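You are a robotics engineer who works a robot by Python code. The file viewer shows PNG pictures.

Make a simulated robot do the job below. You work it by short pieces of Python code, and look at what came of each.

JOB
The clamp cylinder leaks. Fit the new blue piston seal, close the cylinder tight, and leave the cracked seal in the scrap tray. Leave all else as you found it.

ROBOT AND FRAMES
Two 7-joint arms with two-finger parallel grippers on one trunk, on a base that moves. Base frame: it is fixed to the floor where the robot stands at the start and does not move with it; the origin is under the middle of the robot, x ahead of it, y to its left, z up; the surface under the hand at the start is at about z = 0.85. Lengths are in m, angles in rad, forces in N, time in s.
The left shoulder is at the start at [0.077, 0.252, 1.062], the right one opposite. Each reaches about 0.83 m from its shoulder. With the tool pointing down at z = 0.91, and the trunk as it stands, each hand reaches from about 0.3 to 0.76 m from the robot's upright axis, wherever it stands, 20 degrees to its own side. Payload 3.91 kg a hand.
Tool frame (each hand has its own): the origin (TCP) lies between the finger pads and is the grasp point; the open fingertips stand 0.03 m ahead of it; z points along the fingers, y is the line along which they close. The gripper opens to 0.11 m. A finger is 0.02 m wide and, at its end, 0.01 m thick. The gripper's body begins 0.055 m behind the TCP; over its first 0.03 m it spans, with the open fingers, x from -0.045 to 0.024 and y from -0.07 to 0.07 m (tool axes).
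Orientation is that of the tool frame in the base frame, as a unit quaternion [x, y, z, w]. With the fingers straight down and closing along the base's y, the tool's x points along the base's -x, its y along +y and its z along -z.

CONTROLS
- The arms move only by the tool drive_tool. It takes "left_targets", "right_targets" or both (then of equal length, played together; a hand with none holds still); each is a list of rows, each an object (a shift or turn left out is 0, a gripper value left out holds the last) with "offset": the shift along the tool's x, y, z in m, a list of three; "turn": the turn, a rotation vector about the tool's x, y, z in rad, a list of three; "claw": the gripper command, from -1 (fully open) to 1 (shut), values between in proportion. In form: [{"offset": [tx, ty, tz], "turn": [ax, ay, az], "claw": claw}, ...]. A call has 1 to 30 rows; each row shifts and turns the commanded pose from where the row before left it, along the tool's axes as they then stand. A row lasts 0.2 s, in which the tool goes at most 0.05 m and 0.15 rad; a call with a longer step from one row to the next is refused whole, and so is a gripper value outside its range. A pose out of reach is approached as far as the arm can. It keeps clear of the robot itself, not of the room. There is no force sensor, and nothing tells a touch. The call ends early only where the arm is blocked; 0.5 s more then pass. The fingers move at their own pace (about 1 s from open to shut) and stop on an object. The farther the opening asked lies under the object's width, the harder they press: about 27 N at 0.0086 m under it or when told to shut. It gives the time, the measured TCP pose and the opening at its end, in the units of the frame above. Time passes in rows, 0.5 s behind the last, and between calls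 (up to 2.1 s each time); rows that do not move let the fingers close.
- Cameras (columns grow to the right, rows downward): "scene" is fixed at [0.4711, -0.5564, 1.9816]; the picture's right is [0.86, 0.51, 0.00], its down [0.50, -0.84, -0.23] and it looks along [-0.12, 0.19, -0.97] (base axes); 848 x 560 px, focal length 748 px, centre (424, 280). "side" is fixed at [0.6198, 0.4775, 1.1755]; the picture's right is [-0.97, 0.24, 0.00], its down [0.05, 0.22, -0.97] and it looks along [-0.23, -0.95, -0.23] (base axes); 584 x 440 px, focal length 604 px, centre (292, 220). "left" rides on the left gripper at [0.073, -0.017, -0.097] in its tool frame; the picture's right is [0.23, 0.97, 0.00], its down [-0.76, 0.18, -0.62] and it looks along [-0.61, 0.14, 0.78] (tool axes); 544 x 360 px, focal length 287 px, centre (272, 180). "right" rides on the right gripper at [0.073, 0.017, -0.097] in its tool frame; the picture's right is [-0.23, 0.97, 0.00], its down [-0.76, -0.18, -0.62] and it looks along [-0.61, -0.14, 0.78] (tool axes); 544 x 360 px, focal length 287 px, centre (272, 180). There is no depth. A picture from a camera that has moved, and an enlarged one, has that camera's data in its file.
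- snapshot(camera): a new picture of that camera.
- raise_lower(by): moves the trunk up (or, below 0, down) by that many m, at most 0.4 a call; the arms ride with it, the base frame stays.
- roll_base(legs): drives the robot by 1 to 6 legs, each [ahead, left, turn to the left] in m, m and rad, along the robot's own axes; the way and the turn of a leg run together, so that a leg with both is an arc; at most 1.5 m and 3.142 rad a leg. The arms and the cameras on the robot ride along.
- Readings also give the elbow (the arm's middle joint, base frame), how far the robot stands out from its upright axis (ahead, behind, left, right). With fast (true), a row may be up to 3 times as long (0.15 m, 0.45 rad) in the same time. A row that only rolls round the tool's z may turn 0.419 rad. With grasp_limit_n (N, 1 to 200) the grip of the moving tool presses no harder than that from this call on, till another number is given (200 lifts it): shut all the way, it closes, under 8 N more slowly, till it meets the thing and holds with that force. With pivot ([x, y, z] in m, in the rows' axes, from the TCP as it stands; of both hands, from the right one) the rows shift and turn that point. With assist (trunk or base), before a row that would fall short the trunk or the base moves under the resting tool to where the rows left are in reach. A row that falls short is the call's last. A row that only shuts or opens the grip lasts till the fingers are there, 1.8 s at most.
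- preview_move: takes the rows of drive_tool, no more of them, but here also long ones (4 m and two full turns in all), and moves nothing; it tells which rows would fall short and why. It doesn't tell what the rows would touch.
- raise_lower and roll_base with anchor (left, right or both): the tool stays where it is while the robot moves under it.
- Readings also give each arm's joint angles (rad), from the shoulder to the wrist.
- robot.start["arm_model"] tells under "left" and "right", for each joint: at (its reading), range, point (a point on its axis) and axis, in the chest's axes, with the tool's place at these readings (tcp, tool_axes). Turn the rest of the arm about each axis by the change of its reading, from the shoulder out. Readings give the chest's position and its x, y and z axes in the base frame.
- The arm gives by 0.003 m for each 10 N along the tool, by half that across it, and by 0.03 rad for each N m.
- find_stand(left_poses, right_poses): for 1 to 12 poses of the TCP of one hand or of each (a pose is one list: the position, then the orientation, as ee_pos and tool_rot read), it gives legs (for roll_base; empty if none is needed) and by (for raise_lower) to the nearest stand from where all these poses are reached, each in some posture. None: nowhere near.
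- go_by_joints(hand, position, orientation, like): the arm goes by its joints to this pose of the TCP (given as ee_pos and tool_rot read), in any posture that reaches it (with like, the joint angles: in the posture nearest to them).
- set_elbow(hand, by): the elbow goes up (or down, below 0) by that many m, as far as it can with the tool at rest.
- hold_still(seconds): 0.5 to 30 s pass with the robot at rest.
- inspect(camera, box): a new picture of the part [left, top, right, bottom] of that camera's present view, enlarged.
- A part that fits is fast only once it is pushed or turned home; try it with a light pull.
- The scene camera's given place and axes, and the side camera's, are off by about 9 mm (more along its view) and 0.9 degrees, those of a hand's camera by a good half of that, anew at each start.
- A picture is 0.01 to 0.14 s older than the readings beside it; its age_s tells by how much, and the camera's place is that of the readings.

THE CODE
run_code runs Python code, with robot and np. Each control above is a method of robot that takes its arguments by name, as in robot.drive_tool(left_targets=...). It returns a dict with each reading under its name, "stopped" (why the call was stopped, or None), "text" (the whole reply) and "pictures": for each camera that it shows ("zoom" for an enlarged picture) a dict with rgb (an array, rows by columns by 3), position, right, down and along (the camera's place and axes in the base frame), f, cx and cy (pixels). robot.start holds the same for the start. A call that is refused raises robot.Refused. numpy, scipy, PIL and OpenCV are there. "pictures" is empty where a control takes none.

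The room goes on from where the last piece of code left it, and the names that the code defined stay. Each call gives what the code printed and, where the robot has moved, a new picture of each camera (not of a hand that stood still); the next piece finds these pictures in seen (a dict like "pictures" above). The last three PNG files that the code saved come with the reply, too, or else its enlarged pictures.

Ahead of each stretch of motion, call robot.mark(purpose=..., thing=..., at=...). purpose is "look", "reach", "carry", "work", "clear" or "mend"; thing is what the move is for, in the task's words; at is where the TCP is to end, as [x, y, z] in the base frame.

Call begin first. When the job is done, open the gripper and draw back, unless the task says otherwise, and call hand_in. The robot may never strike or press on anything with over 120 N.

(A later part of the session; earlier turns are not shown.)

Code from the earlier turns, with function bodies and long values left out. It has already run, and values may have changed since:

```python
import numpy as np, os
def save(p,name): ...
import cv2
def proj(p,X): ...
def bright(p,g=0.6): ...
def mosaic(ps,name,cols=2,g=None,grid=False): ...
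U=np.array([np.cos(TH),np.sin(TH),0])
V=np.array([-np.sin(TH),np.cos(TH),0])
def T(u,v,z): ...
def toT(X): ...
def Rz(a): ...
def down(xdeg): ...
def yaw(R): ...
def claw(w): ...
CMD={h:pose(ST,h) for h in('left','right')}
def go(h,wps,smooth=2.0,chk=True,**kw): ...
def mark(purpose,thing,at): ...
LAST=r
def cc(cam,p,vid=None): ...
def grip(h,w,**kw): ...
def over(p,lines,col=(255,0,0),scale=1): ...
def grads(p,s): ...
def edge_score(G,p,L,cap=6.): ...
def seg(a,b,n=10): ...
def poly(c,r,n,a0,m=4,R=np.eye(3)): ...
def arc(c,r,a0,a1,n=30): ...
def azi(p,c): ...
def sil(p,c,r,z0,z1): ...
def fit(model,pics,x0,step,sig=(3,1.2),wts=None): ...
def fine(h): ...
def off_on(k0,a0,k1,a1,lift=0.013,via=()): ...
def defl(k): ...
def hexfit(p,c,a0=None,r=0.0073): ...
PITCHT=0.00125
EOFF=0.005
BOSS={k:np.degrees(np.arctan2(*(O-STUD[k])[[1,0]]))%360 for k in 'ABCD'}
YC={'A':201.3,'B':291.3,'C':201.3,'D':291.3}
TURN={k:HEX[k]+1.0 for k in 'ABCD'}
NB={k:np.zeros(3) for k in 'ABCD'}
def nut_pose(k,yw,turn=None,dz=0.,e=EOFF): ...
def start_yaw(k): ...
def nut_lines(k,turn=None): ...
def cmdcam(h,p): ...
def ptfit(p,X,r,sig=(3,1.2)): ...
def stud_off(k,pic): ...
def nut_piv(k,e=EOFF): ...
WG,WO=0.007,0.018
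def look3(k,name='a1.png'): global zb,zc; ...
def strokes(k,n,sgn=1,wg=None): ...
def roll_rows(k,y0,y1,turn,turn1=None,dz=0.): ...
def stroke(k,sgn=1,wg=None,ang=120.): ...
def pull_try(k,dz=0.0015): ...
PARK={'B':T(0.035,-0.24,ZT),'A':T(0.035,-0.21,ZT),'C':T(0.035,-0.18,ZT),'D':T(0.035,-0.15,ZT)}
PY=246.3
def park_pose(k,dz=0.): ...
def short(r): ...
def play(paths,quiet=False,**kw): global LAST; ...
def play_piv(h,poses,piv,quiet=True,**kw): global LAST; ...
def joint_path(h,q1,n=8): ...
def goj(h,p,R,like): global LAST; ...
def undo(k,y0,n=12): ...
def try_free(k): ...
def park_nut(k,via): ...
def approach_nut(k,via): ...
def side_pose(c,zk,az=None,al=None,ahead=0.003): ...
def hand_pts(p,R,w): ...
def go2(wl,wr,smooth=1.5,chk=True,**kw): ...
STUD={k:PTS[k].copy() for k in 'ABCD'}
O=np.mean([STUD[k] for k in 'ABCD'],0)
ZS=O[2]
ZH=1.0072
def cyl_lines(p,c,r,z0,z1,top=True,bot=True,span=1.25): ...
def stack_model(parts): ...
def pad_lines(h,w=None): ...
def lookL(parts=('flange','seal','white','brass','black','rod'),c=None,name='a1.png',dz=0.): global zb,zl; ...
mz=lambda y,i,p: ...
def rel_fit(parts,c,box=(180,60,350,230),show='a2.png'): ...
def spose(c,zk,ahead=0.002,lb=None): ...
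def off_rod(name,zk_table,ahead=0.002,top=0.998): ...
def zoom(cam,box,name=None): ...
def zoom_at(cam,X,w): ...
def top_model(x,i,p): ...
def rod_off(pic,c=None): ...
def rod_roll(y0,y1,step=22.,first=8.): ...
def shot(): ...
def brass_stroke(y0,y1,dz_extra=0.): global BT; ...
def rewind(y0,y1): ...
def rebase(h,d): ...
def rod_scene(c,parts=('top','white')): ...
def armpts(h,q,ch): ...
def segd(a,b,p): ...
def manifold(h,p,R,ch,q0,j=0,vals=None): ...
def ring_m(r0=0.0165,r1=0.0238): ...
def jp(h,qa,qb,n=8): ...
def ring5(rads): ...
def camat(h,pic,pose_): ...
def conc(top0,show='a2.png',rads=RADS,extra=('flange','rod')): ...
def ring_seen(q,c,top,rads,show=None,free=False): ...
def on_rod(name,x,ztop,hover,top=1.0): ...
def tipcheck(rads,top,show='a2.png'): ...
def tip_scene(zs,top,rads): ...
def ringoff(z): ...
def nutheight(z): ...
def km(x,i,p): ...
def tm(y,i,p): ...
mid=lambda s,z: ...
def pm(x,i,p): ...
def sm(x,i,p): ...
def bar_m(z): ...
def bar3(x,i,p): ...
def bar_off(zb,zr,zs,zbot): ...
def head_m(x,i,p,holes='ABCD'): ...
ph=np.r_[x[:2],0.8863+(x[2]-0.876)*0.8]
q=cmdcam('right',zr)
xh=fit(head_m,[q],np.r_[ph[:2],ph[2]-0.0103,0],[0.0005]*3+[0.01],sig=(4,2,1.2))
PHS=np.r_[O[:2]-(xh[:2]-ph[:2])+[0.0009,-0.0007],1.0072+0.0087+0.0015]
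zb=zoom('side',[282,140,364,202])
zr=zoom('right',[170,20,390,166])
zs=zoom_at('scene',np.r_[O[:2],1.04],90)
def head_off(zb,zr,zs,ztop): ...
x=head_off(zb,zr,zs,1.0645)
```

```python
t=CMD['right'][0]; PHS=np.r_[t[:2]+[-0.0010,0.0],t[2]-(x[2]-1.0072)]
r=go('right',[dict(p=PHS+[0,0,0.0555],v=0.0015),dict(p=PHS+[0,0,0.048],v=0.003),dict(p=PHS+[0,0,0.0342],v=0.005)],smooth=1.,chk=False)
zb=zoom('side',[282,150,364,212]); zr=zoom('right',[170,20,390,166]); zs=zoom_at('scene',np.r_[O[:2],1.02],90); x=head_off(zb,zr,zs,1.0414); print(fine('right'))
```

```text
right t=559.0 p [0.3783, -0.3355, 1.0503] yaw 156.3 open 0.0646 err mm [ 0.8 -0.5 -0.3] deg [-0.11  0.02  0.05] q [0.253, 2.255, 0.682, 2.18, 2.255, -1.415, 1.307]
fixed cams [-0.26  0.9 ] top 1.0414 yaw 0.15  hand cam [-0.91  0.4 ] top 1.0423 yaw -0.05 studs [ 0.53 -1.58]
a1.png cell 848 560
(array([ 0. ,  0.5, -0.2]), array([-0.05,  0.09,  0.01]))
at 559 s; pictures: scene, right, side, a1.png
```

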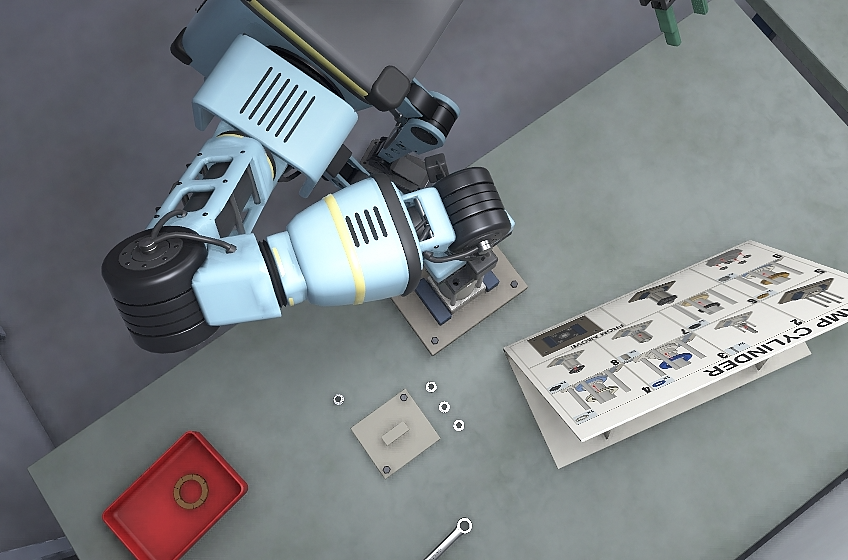

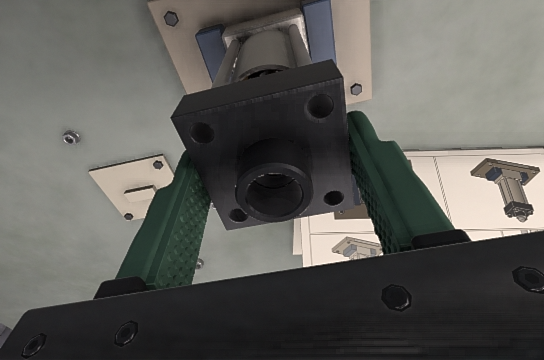

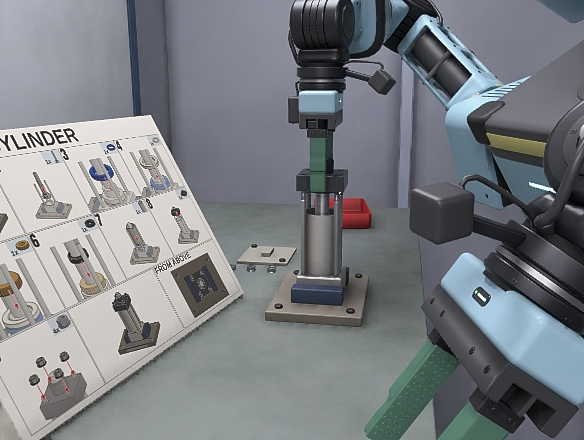

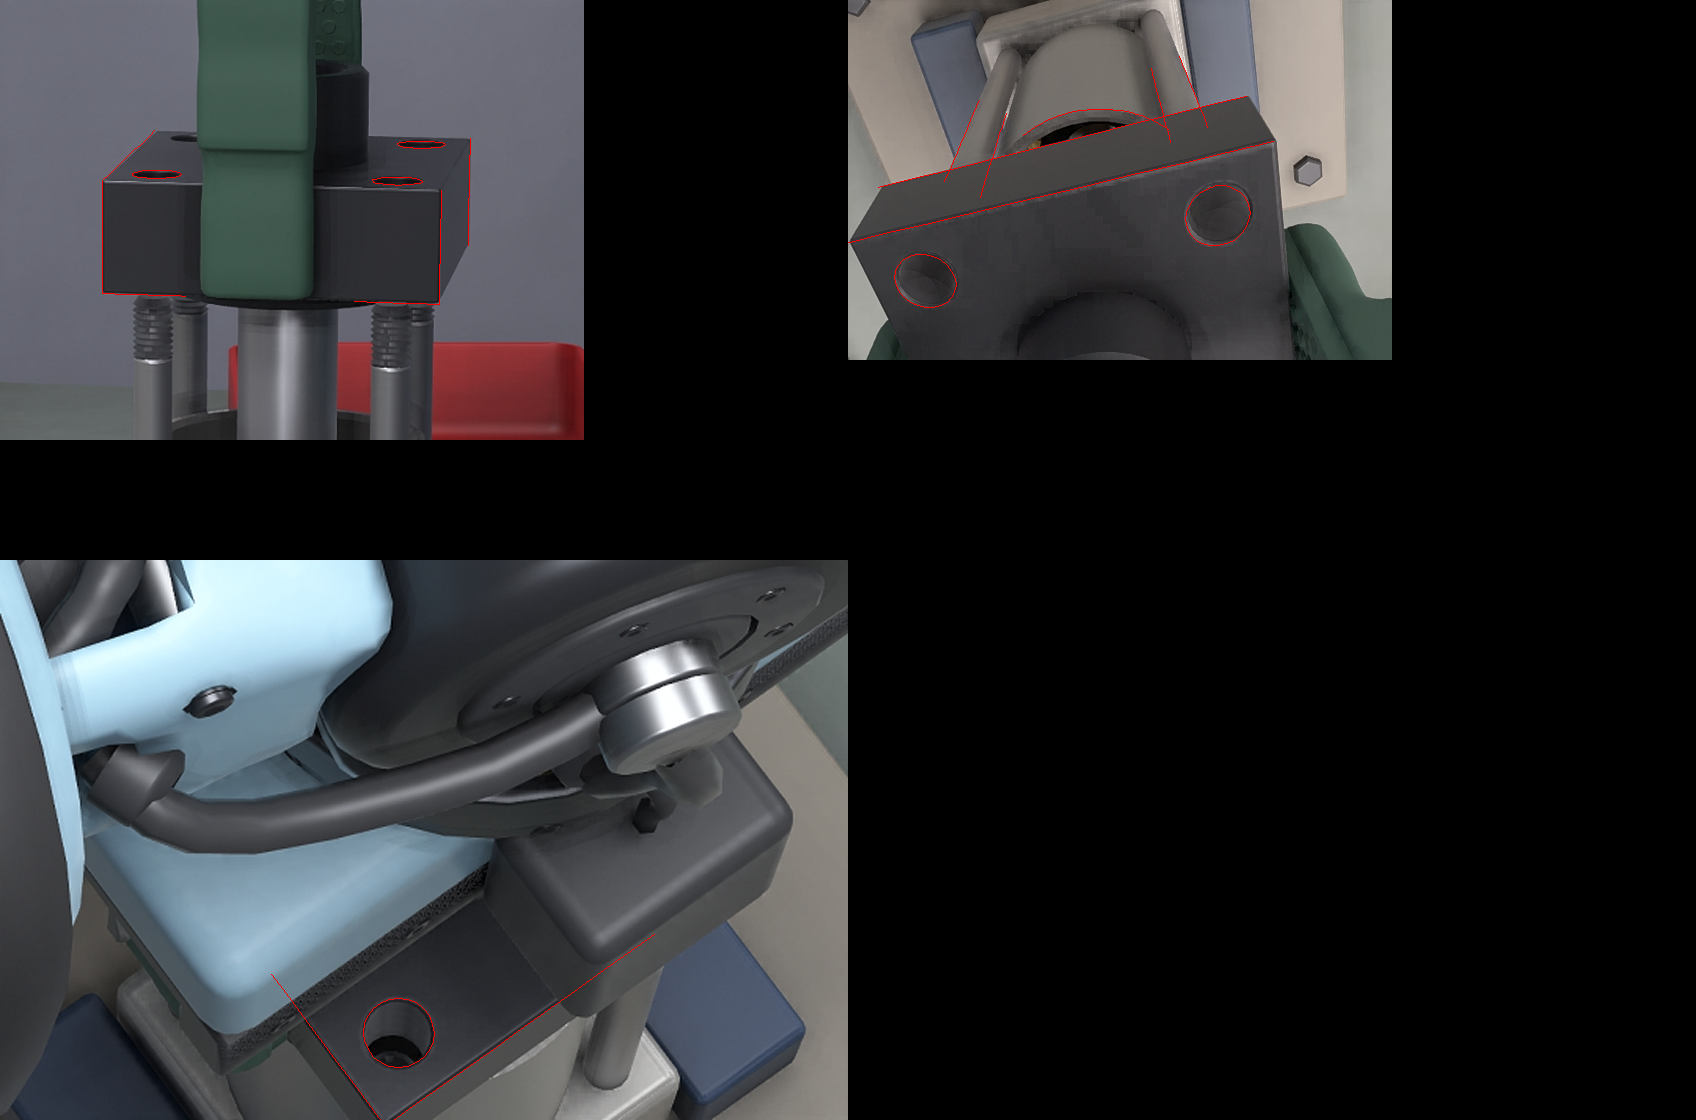

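```python
PHS=PHS+[0.00045,-0.00065,0]
r=go('right',[dict(p=PHS+[0,0,0.0328],v=0.0012),dict(p=PHS+[0,0,0.026],v=0.0025)],smooth=1.,chk=False)
f=fine('right'); print(f); assert f[0][2]<1.2
mark('work','cylinder head',PHS)
r=go('right',[dict(p=PHS+[0,0,0.006],v=0.006),dict(p=PHS-[0,0,0.002],v=0.002)],smooth=1.,chk=False); print(fine('right'))
zb=zoom('side',[282,165,364,227]); zr=zoom('right',[170,20,390,166]); zs=zoom_at('scene',np.r_[O[:2],1.0],90); x=head_off(zb,zr,zs,1.0072)
```

```text
right t=560.4 p [0.3769, -0.3339, 1.0421] yaw 156.3 open 0.0646 err mm [-1.1  1.7 -0.3] deg [0.02 0.11 0.05] q [0.244, 2.25, 0.672, 2.192, 2.239, -1.4, 1.312]
(array([-0.8,  1.3, -0.5]), array([-0.01,  0.14,  0.  ]))
right t=562.4 p [0.3777, -0.3357, 1.0152] yaw 156.3 open 0.0646 err mm [-0.3 -0.1  0.8] deg [0.02 0.11 0.05] q [0.208, 2.243, 0.639, 2.236, 2.182, -1.335, 1.335]
(array([-0.5,  0.1,  1.3]), array([-0.02,  0.15,  0.02]))
fixed cams [ 0.09 -0.11] top 1.0071 yaw 0.25  hand cam [-5.81 -0.19] top 1.0093 yaw -0.11 studs [ 4.73 -1.44]
a1.png cell 848 560
at 562 s; pictures: scene, right, side, a1.png
```

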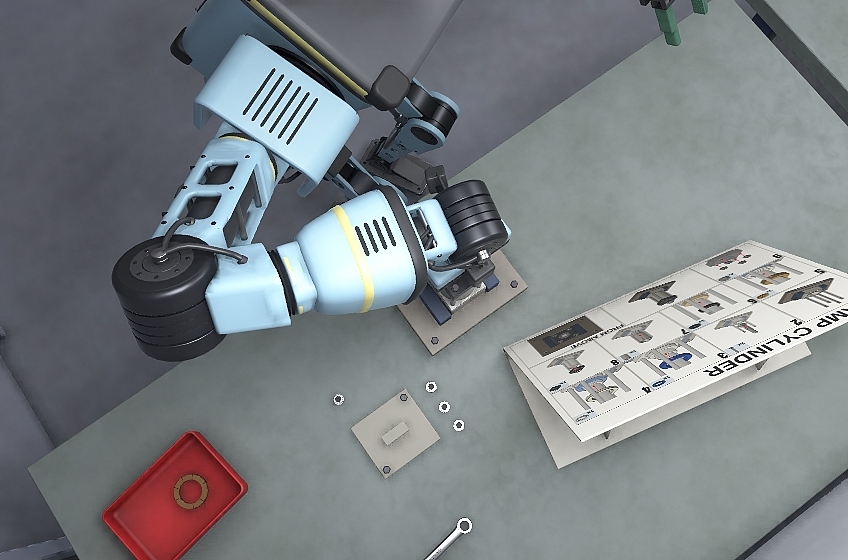

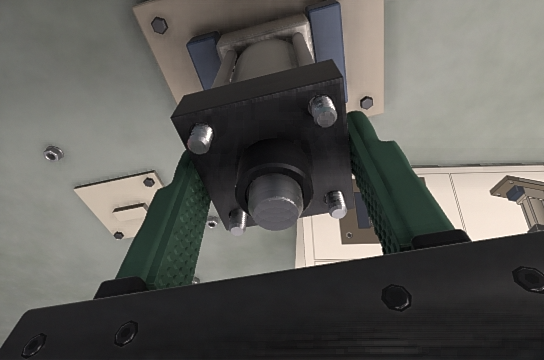

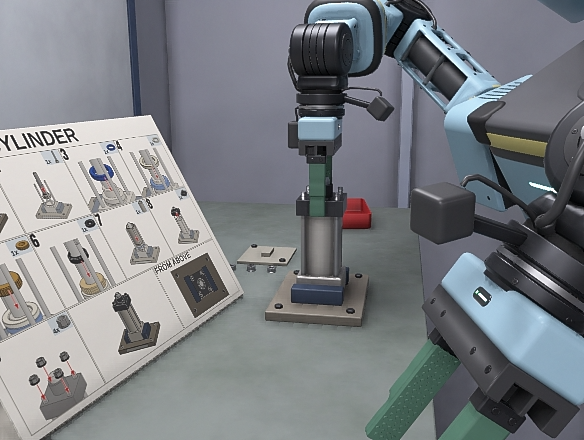

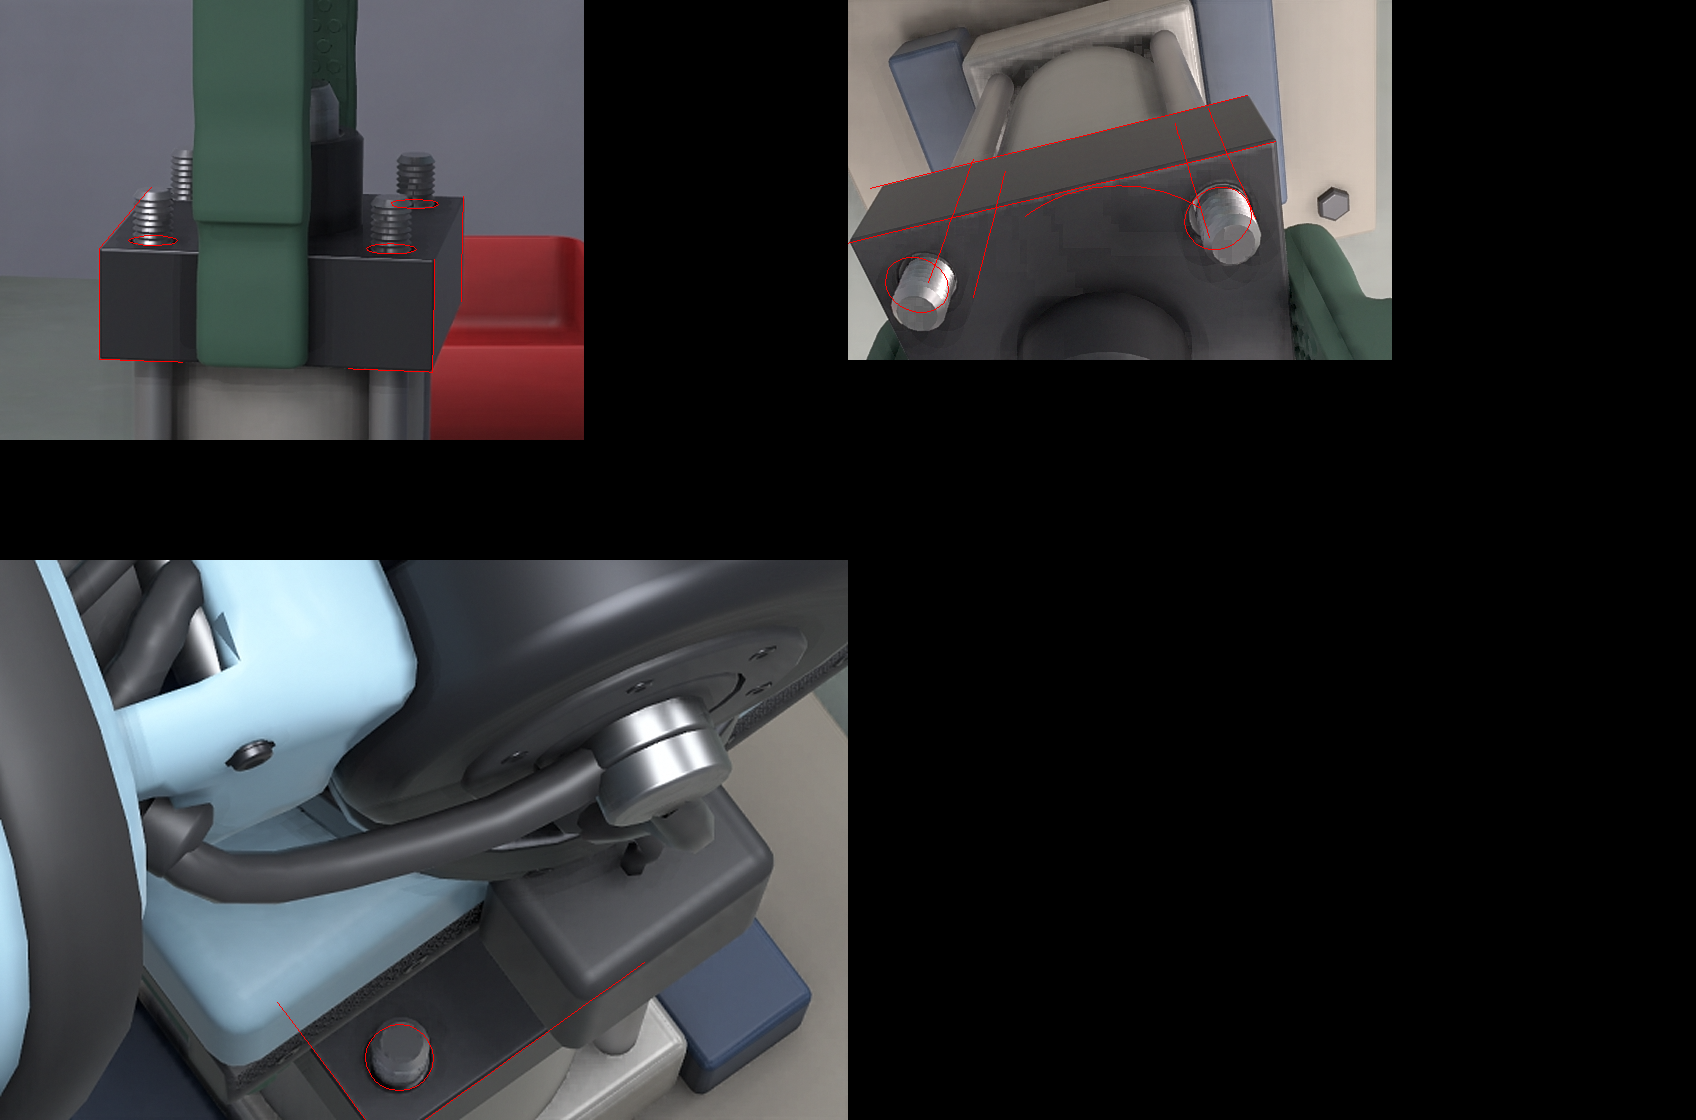

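```python
print(YC,BOSS,EOFF,NB,PY,PITCHT,WG,WO,{k:np.round(toT(v),4) for k,v in PARK.items()})
t=CMD['right'][0]; R=down(156.3)
mark('clear','cylinder head',t+[0,0,0.06])
r=play({'right':[(t+[0,0,0.0015],R,claw(0.076))]},quiet=True)
k='A'; p,Rp=park_pose(k)
mark('reach','nut',p)
r=go('right',[dict(p=t+[0,0,0.03],v=0.016),dict(p=t+[0,0,0.065],v=0.03),dict(p=T(0.075,-0.07,1.07),R=down(200),w=0.045),dict(p=p+[-0.008,0.003,0.075],R=Rp,w=0.021),dict(p=p+[0,0,0.028],v=0.028),dict(p=p+[0,0,0.011],v=0.009)],smooth=1.6)
zr=zoom('right',[225,105,325,171]); q=cmdcam('right',zr); c=PARK[k]
save(over(bright(q,0.8),[arc(c+[0,0,0.008],0.0042,0,6.283),poly(c+[0,0,0.0072],0.0075,6,np.radians(PY)),arc(c+[0,0,0.001],0.0085,0,6.283)],scale=2),'a1.png'); print(fine('right'))
```

```text
{'A': 201.3, 'B': 291.3, 'C': 201.3, 'D': 291.3} {'A': np.float64(20.896342881073135), 'B': np.float64(111.0891253598288), 'C': np.float64(200.99353956186448), 'D': np.float64(290.9930901203662)} 0.005 {'A': array([-0.0003, -0.0007, -0.0011]), 'B': array([ 0.0003,  0.001 , -0.0014]), 'C': array([ 0.0002,  0.0001, -0.0006]), 'D': array([ 0.0002,  0.0004, -0.0006])} 246.3 0.00125 0.007 0.018 {'B': array([ 0.0349, -0.2401,  0.8502]), 'A': array([ 0.1699, -0.1181,  0.8502]), 'C': array([ 0.1349, -0.1181,  0.8502]), 'D': array([ 0.0999, -0.1181,  0.8502])}
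right t=567.3 p [0.4814, -0.5153, 0.8908] yaw 246.3 open 0.0205 err mm [-0.5 -0.2 -1.7] deg [0.19 0.13 0.03] q [-0.234, 1.96, 0.639, 1.766, 1.805, -1.333, -0.731]
(array([-1.3, -0.1, -1.7]), array([ 0.1 ,  0.09, -0.02]))
at 567 s; pictures: scene, right, side, a1.png
```

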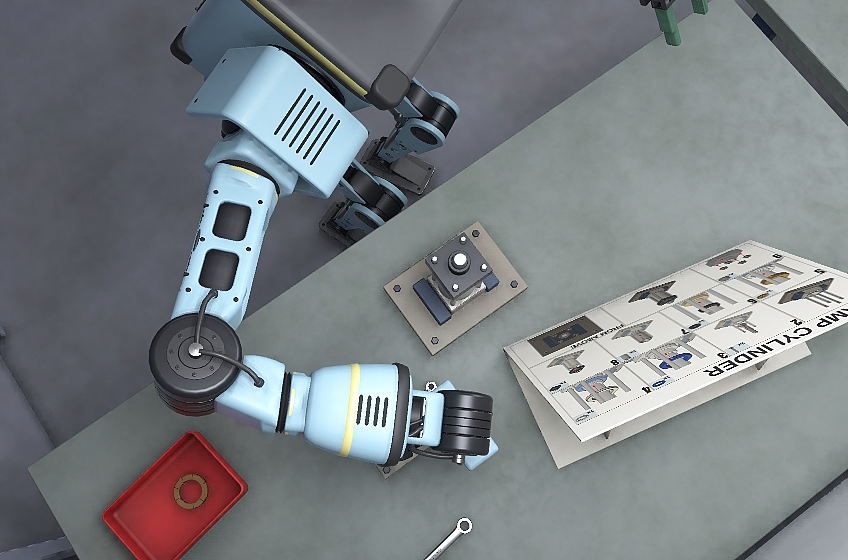

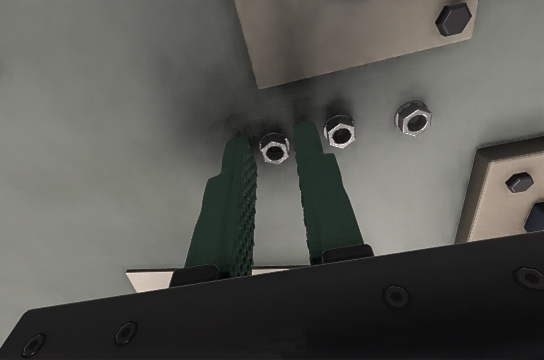

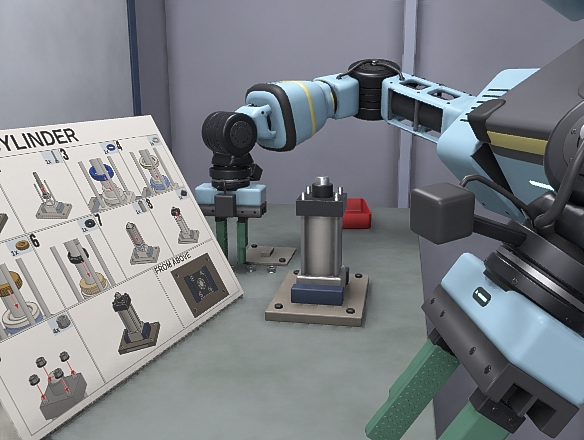

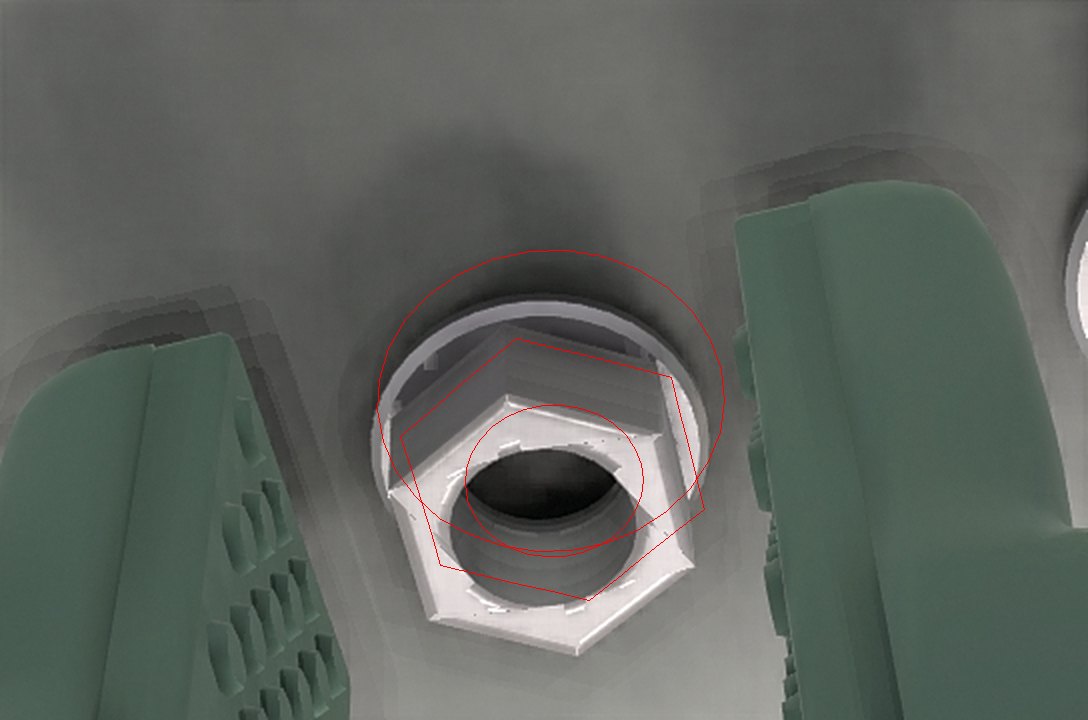

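```python
def nut_m(x,i,p):
    c=x[:3]; a=azi(p,c)
    return [arc(c+[0,0,0.008],0.0043,0,6.283),poly(c+[0,0,0.0077],0.0074,6,x[3],m=8),arc(c+[0,0,0.0003],0.0082,a-1.3,a+1.3)]
def nut_seen(q,c,ang,dz=None,span=0.004,show=None):
    G=grads(q,2.); z0=c[2]+(dz or 0)
    best=max((sum(edge_score(G,q,L,4) for L in nut_m(np.r_[c[0]+a,c[1]+b,z0,ang],0,q)),a,b) for a in np.arange(-span,span+1e-5,0.0004) for b in np.arange(-span,span+1e-5,0.0004))
    x0=np.r_[c[0]+best[1],c[1]+best[2],z0,ang]
    if dz is None: x=fit(nut_m,[q],x0,[0.0003]*3+[0.02],sig=(2,1.2))
    else:
        y=fit(lambda y,i,p:nut_m(np.r_[y[:2],z0,y[2]],i,p),[q],x0[[0,1,3]],[0.0003]*2+[0.02],sig=(2,1.2)); x=np.r_[y[:2],z0,y[2]]
    R=CMD['right'][1]; d=R.T@(x[:3]-c)*1000; print('nut seen: base',np.round((x[:3]-c)*1000,2),'tool',np.round(d,2),'turned %.1f'%np.degrees(x[3]-ang))
    if show: save(over(bright(q,0.8),nut_m(x,0,q),scale=1.5),show)
    return x
xf=nut_seen(q,c,np.radians(PY)); xn=nut_seen(q,c,np.radians(PY),0.0017,show='a1.png')
```

```text
nut seen: base [1.07 0.41 2.76] tool [-0.8  -0.81 -2.76] turned -1.0
nut seen: base [1.44 0.92 1.7 ] tool [-1.42 -0.95 -1.7 ] turned -0.8
at 567 s; pictures: a1.png
```

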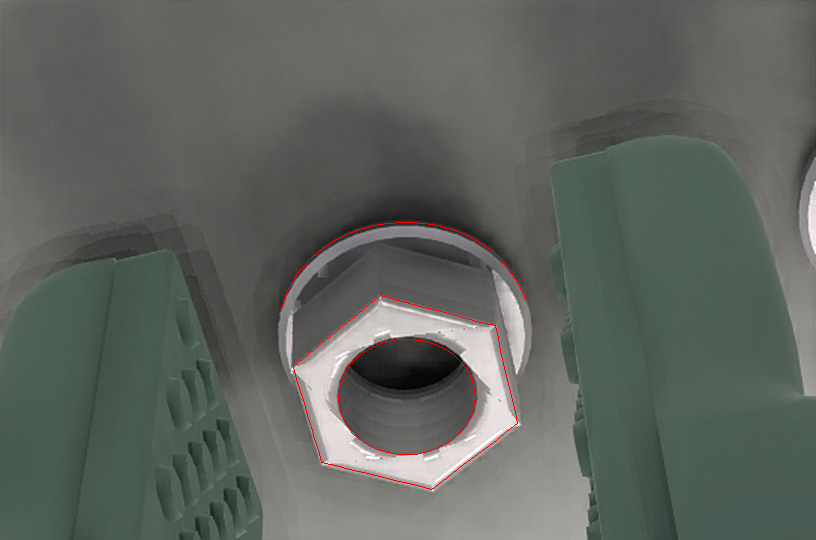

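```python
def grip_nut(k,xn):
    global zr
    p,R=park_pose(k); p=p+(xn[:3]-PARK[k])
    go('right',[dict(p=p+[0,0,0.006],w=0.019,v=0.003),dict(p=p,v=0.003)],smooth=1.,chk=False,quiet=True)
    grip('right',WG)
    zr=zoom('right',[225,105,325,171]); q=cmdcam('right',zr); x=nut_seen(q,xn[:3],np.radians(PY),0.,span=0.002,show='a2.png')
    return R.T@(x[:3]-p)
def to_stud(k,via,hover=0.003):
    y0=YC[k]+60; p,R=nut_pose(k,y0,1440.); t=CMD['right'][0]; out=(STUD[k]-O)*[1,1,0]; out/=np.linalg.norm(out)
    dz=ZS+hover-(ZH+0.005)
    mark('carry','nut',p)
    go('right',[dict(p=t+[0,0,0.012],v=0.008)]+via+[dict(p=p+out*0.003+[0,0,dz+0.024],R=R,v=0.035),dict(p=p+[0,0,dz+0.008],v=0.01),dict(p=p+[0,0,dz],v=0.004)],smooth=1.5)
xn=(xf+xn)/2
INH={}; INH['A']=grip_nut('A',xn); print('in hand',np.round(INH['A']*1000,2))
for kk in 'ABCD': NB[kk]=np.array([0.0003,0.,0.0004])
to_stud('A',[dict(p=T(0.15,-0.115,0.97)),dict(p=T(0.09,-0.09,1.075)),dict(p=T(0.0,-0.05,1.085))])
zb=zoom_at('side',STUD['A']+[0,0,0.002],45); zr=zoom('right',[190,80,360,192]); q=cmdcam('right',zr)
mosaic([bright(zb,0.8),over(bright(q,0.7),[arc(STUD[j],0.003,0,6.283) for j in 'ABCD']+head_m(np.r_[O[:2],ZH,0],0,q),scale=1.7)],'a1.png'); print(fine('right'))
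```

```text
right t=569.4 p [0.4821, -0.5149, 0.8826] yaw 246.3 open 0.0126 err mm [-1.1 -0.5 -1.1] deg [ 0.16 -0.03  0.03] q [-0.253, 1.967, 0.635, 1.766, 1.801, -1.309, -0.726]
nut seen: base [-0.54 -1.24  0.  ] tool [ 1.36 -0.    0.  ] turned 0.2
in hand [-3.64 -0.   31.3 ]
right t=572.9 p [0.3448, -0.3506, 1.05] yaw 261.1 open 0.0126 err mm [-0.4 -0.2 -2.1] deg [ 0.07 -0.09 -0.22] q [0.166, 2.047, 0.887, 2.279, 2.185, -1.592, -0.403]
a1.png cell 924 612
(array([-1.2,  0.2, -2.6]), array([ 0.05, -0.03, -0.25]))
at 573 s; pictures: scene, right, side, a2.png, a1.png
```

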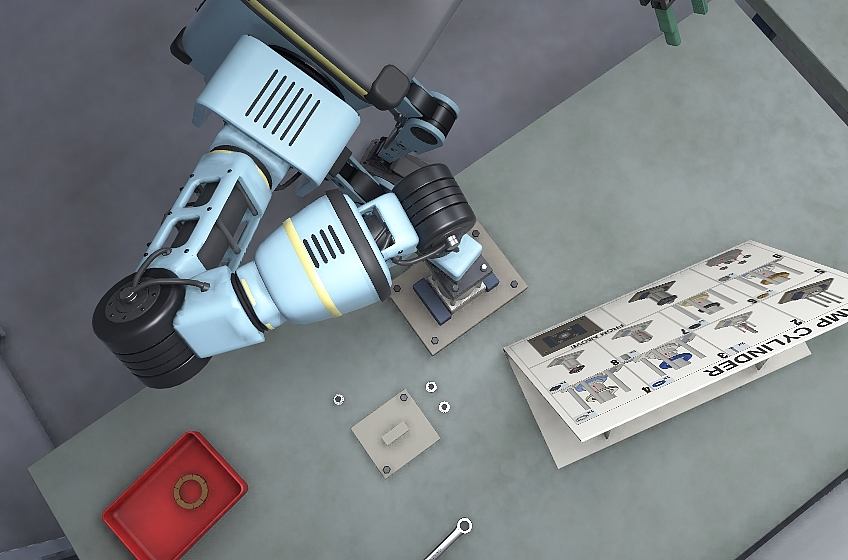

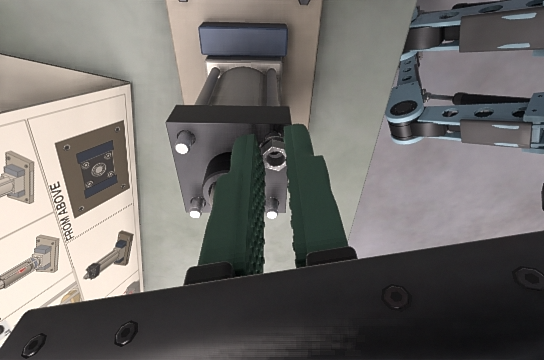

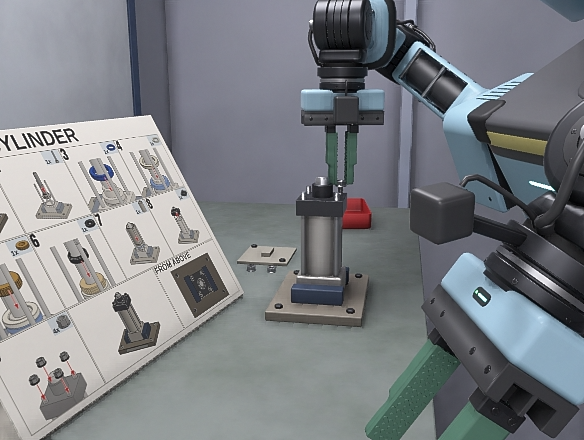

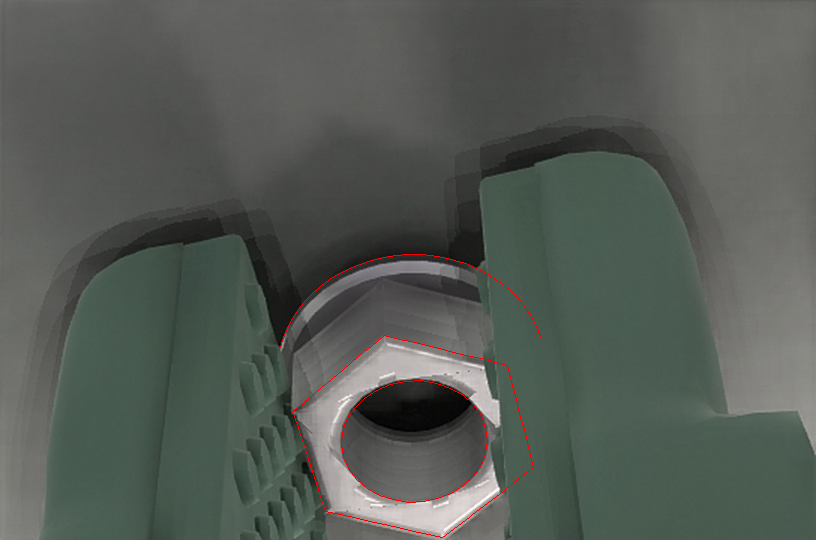

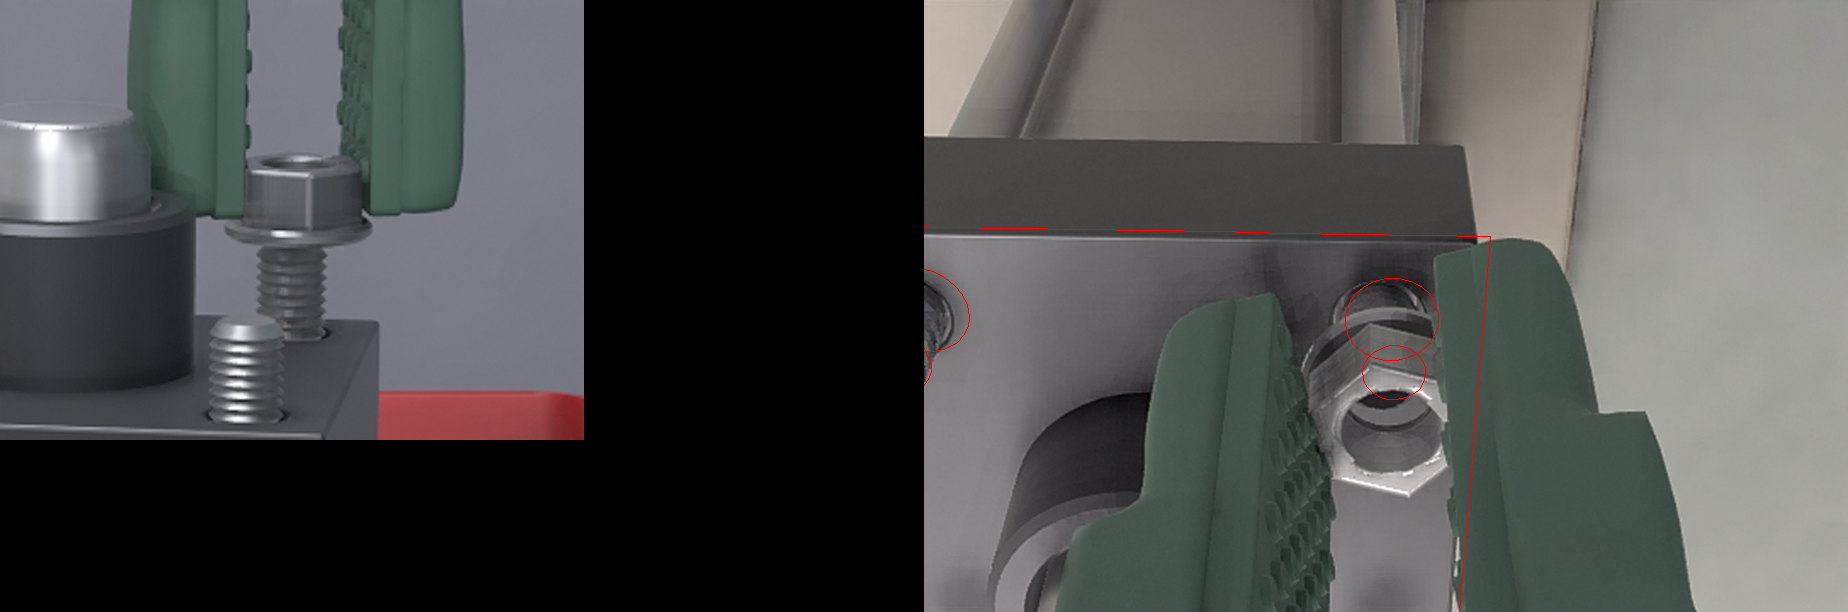

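```python
def true_cam(k,show=None):
    """hand camera with its place fitted to the head and the other studs"""
    zw_=zoom('right',[150,70,400,235]); q=cmdcam('right',zw_); t,R=CMD['right']; w=LAST['right_opening']/2
    def vis(P):  # not behind the fingers or the nut
        uv=proj(q,P); ok=(uv[:,0]>3)&(uv[:,0]<uv.dtype.type(q['cx']*0+q['rgb'].shape[1]-3))&(uv[:,1]>3)&(uv[:,1]<q['rgb'].shape[0]-3)
        im=np.asarray(q['rgb']).astype(float); g=((im[...,1]>1.13*im[...,0])&(im[...,1]>1.03*im[...,2])).astype(np.uint8); g=cv2.dilate(cv2.morphologyEx(g,cv2.MORPH_OPEN,np.ones((5,5))),np.ones((13,13)))
        ui=np.clip(uv.astype(int),0,[im.shape[1]-1,im.shape[0]-1]); return ok&(g[ui[:,1],ui[:,0]]==0)
    cs=[T(a*0.0324,b*0.0324,ZH-0.0002) for a,b in((-1,-1),(1,-1),(1,1),(-1,1))]
    Ls=[arc(STUD[j],0.003,0,6.283,24) for j in 'ABCD' if j!=k]
    for j in range(4):
        P=np.linspace(cs[j],cs[(j+1)%4],7); Ls+=[seg(P[i],P[i+1],6) for i in range(6)]
    f=fine('right')[0]/1000
    Ls=[L for L in Ls if vis(np.array(L)-f).all()]
    m=lambda y,i,p:[np.array(L)+y for L in Ls]
    y=fit(m,[q],-f,[0.0004]*3,sig=(2.5,1.2)); print('hand error by the head',np.round(-y*1000,2),'by readings',np.round(f*1000,1))
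    if show: save(over(bright(q,0.7),m(y,0,q),scale=1.8),show)
    return -y
def nut_side(x,i,p):
    c=x[:3]; a=azi(p,c); return [arc(c+[0,0,0.0001],0.0083,a-1.4,a+1.4),arc(c+[0,0,0.008],0.0043,0,6.283)]+sil(p,c,0.0085,c[2],c[2]+0.0012)
def nut_over(k,e,show='a1.png',side=True):
    t,R=CMD['right']; zr=zoom('right',[225,110,325,176]); q=cmdcam('right',zr); q['position']=q['position']+e
    c0=t+e+R@INH[k]; ang=np.radians(yaw(R))
    zb=zoom_at('side',STUD[k]+[0,0,0.002],45); ps=cc('side',zb)
    if side:
        mm_=lambda x,i,p:nut_m(np.r_[x,ang],i,p) if i==0 else nut_side(x,i,p)
        x=fit(mm_,[q,ps],c0,[0.0003]*3,sig=(3,1.2),wts=[1,2])
    else: x=np.r_[fit(lambda y,i,p:nut_m(np.r_[y,c0[2],ang],i,p),[q],c0[:2],[0.0003]*2,sig=(3,1.2)),c0[2]]
    print('nut from stud top',np.round((x-STUD[k])*1000,2),'in hand',np.round(R.T@(x-t-e)*1000,2))
    mosaic([over(bright(ps,0.8),nut_side(x,1,ps)+sil(ps,STUD[k],0.004,ZH,ZS-0.001),scale=1.3),over(bright(q,0.8),nut_m(np.r_[x,ang],0,q)+[arc(STUD[k]-[0,0,0.0099],0.0047,0,6.283)],scale=1.4)],show); return x
e=true_cam('A','a2.png'); x=nut_over('A',e)
```

```text
hand error by the head [-0.56  1.06 -2.73] by readings [-1.2  0.2 -2.6]
nut from stud top [-0.24 -0.25  1.14] in hand [-3.71 -0.22 31.13]
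a1.png cell 761 572
at 573 s; pictures: a2.png, a1.png
```

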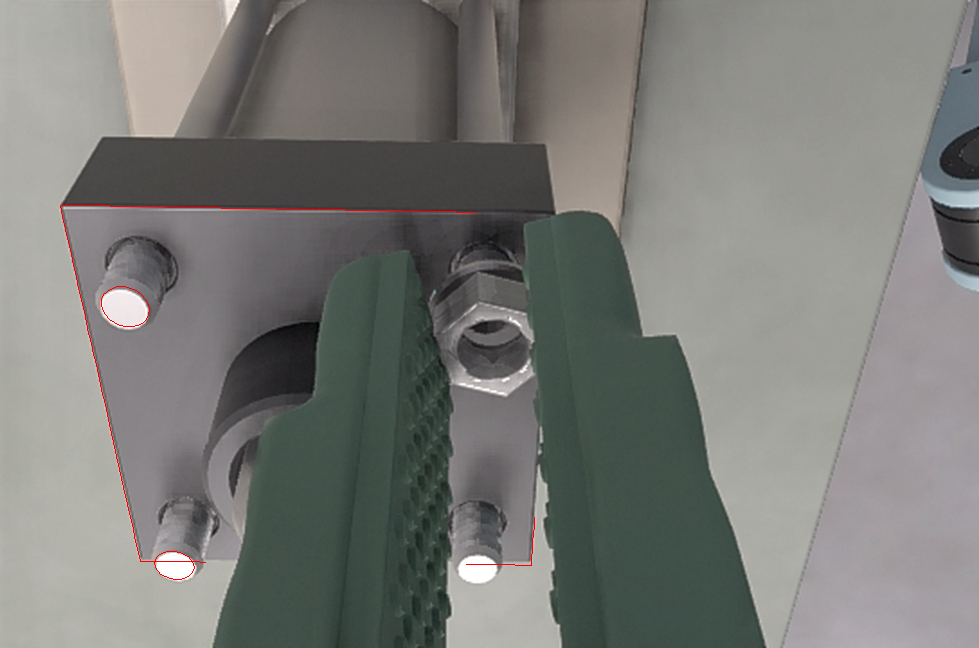

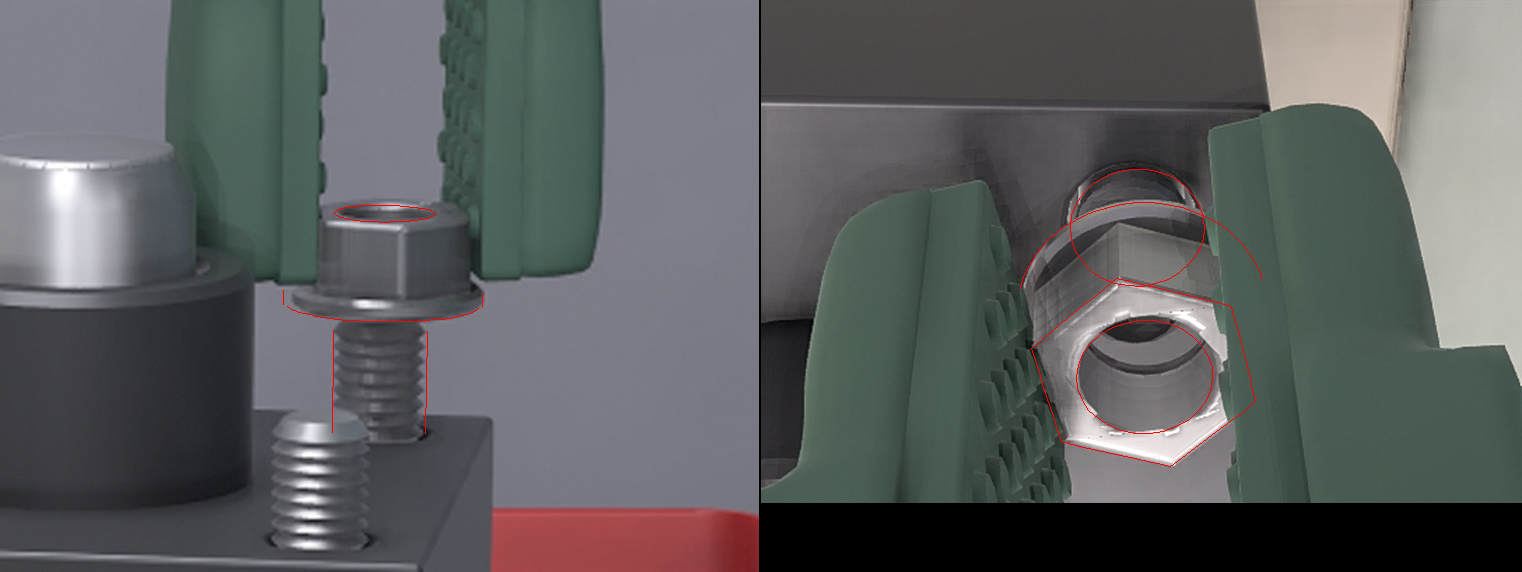

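```python
def start_nut(k,e,x,extra=(0,0,0),press=0.0008):
    global s_a,s_b
    t,R=CMD['right']; inh=R.T@(x-t-e); ee=abs(inh[0]); y0=YC[k]+60
    NB[k]=-e+np.array(extra)+R[:,1]*(-inh[1])*0.5+[0,0,inh[2]-0.0316-press]; TURN[k]=1440.
    p,_=nut_pose(k,y0,e=ee); print('move',np.round((p-t)*1000,2),'e',round(ee,4))
    mark('work','nut',p)
    go('right',[dict(p=np.r_[p[:2],t[2]-0.0005],v=0.0012),dict(p=p,v=0.002)],smooth=1.,chk=False)
    s_a=zoom_at('side',STUD[k]-[0,0,0.002],45); print(fine('right'))
    rows=[nut_pose(k,y0-a,1440.,e=ee) for a in(10,28,46)]+[nut_pose(k,y0-60,1380.,e=ee)]; TURN[k]=1380.
    play_piv('right',rows,nut_piv(k,ee),quiet=False)
    s_b=zoom_at('side',STUD[k]-[0,0,0.002],45); print(fine('right'))
def second(k):
    """let go in the middle, wind back and take a full stroke"""
    y=YC[k]; t0=TURN[k]; t,R=CMD['right']
    rows=[(t,R,claw(WO)),nut_pose(k,y,t0)]+roll_rows(k,y,y+60,t0)+[nut_pose(k,y+60,t0)+(claw(WG),)]+roll_rows(k,y+60,y-60,t0,t0-120); TURN[k]=t0-120
    play_piv('right',rows,nut_piv(k),quiet=False)
start_nut('A',e,x,extra=(0.0003,0,0))
mosaic([s_a,s_b],'a1.png',g=0.8)
```

```text
move [ 0.65  0.23 -6.83] e 0.0037
right t=574.2 p [0.3449, -0.3498, 1.0438] yaw 261.1 open 0.0127 err mm [-0.9  0.3 -1.5] deg [ 0.07 -0.09 -0.22] q [0.157, 2.046, 0.88, 2.288, 2.171, -1.58, -0.4]
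(array([-0.8,  0.8, -0.9]), array([ 0.08, -0.1 , -0.23]))
right t=575.4 p [0.3422, -0.3469, 1.0446] yaw 201.3 open 0.0126 err mm [-0.7  0.9 -0.5] deg [ 0.13 -0.09  0.02] q [0.29, 2.108, 0.723, 2.299, 2.213, -1.501, 0.6]
(array([-0.7,  1.2, -0.9]), array([ 0.07, -0.02,  0.02]))
a1.png cell 584 440
at 575 s; pictures: scene, right, side, a1.png
```

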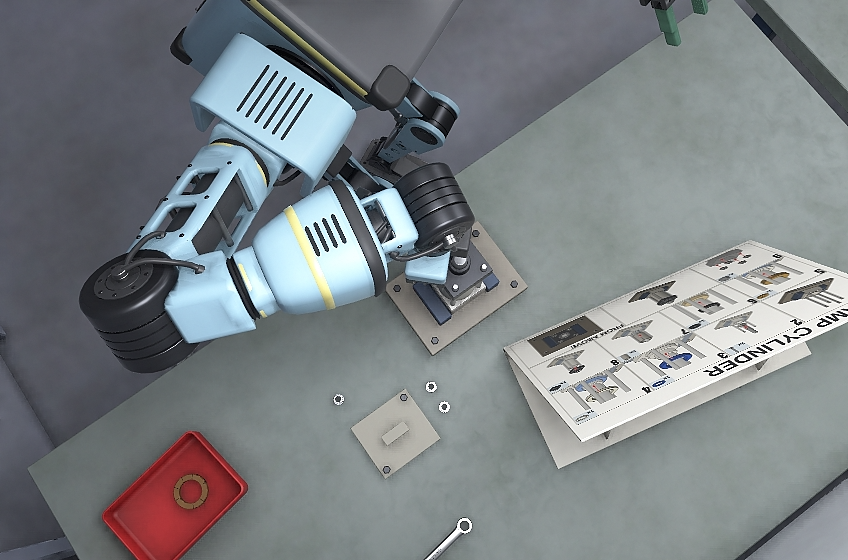

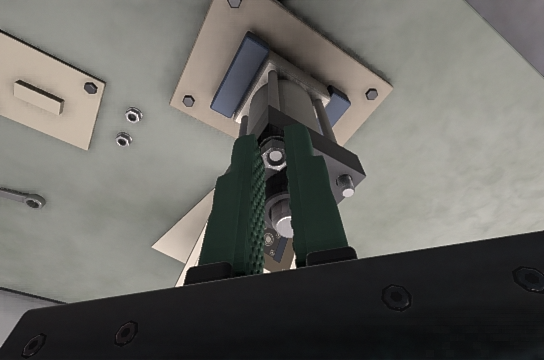

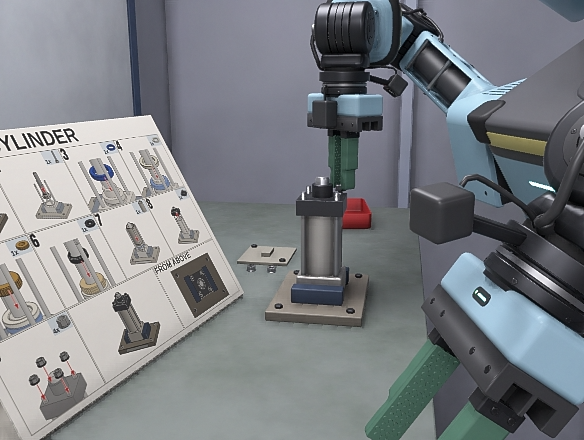

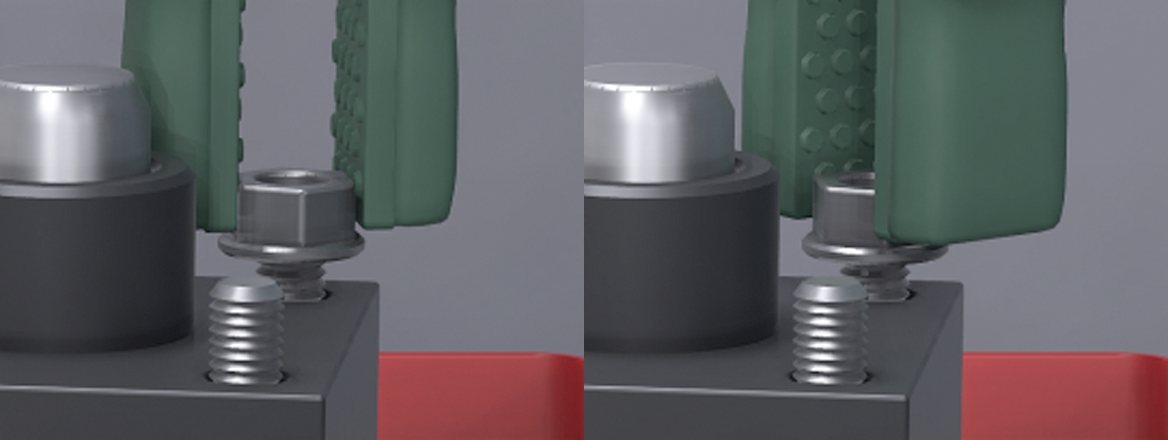

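```python
def nut_z(k,z=None):
    z=zoom_at('side',STUD[k]-[0,0,0.002],45) if z is None else z; ps=cc('side',z); c=STUD[k]*[1,1,0]; a=azi(ps,c); G=grads(ps,1.2)
    zs_=np.arange(-0.0005,0.007,0.00005); s=[sum(edge_score(G,ps,L,5) for L in [arc(c+[0,0,ZH+h+0.0001],0.0081,a-1.3,a+1.3),arc(c+[0,0,ZH+h+0.008],0.0043,0,6.283)]) for h in zs_]
    return round(zs_[int(np.argmax(s))]*1000,2),z
print(nut_z('A',s_a)[0],nut_z('A',s_b)[0])
NB['A']=np.array([0.0007,-0.0009,0.0021])
second('A'); h1,z1=nut_z('A'); print(TURN['A'],h1,fine('right'))
strokes('A',2,-1); h2,z2=nut_z('A'); print(TURN['A'],h2,fine('right'))
mosaic([z1,z2],'a1.png',g=0.8)
```

```text
5.05 4.85
right t=579.2 p [0.3415, -0.3433, 1.0439] yaw 141.1 open 0.0125 err mm [-0.9 -0.1 -1.4] deg [-0.18  0.18 -0.2 ] q [0.419, 2.227, 0.555, 2.297, 2.286, -1.389, 1.574]
1260.0 6.25 (array([-0.7,  0.4, -1.4]), array([-0.08,  0.15, -0.23]))
A turn 1020 t=586.9 open 0.0125 [-1.1  1.9 -0.4] [-0.18  0.18 -0.09]
1020.0 5.4 (array([-0.9,  1.4, -0.7]), array([-0.07,  0.13, -0.14]))
a1.png cell 584 440
at 587 s; pictures: scene, right, side, a1.png
```

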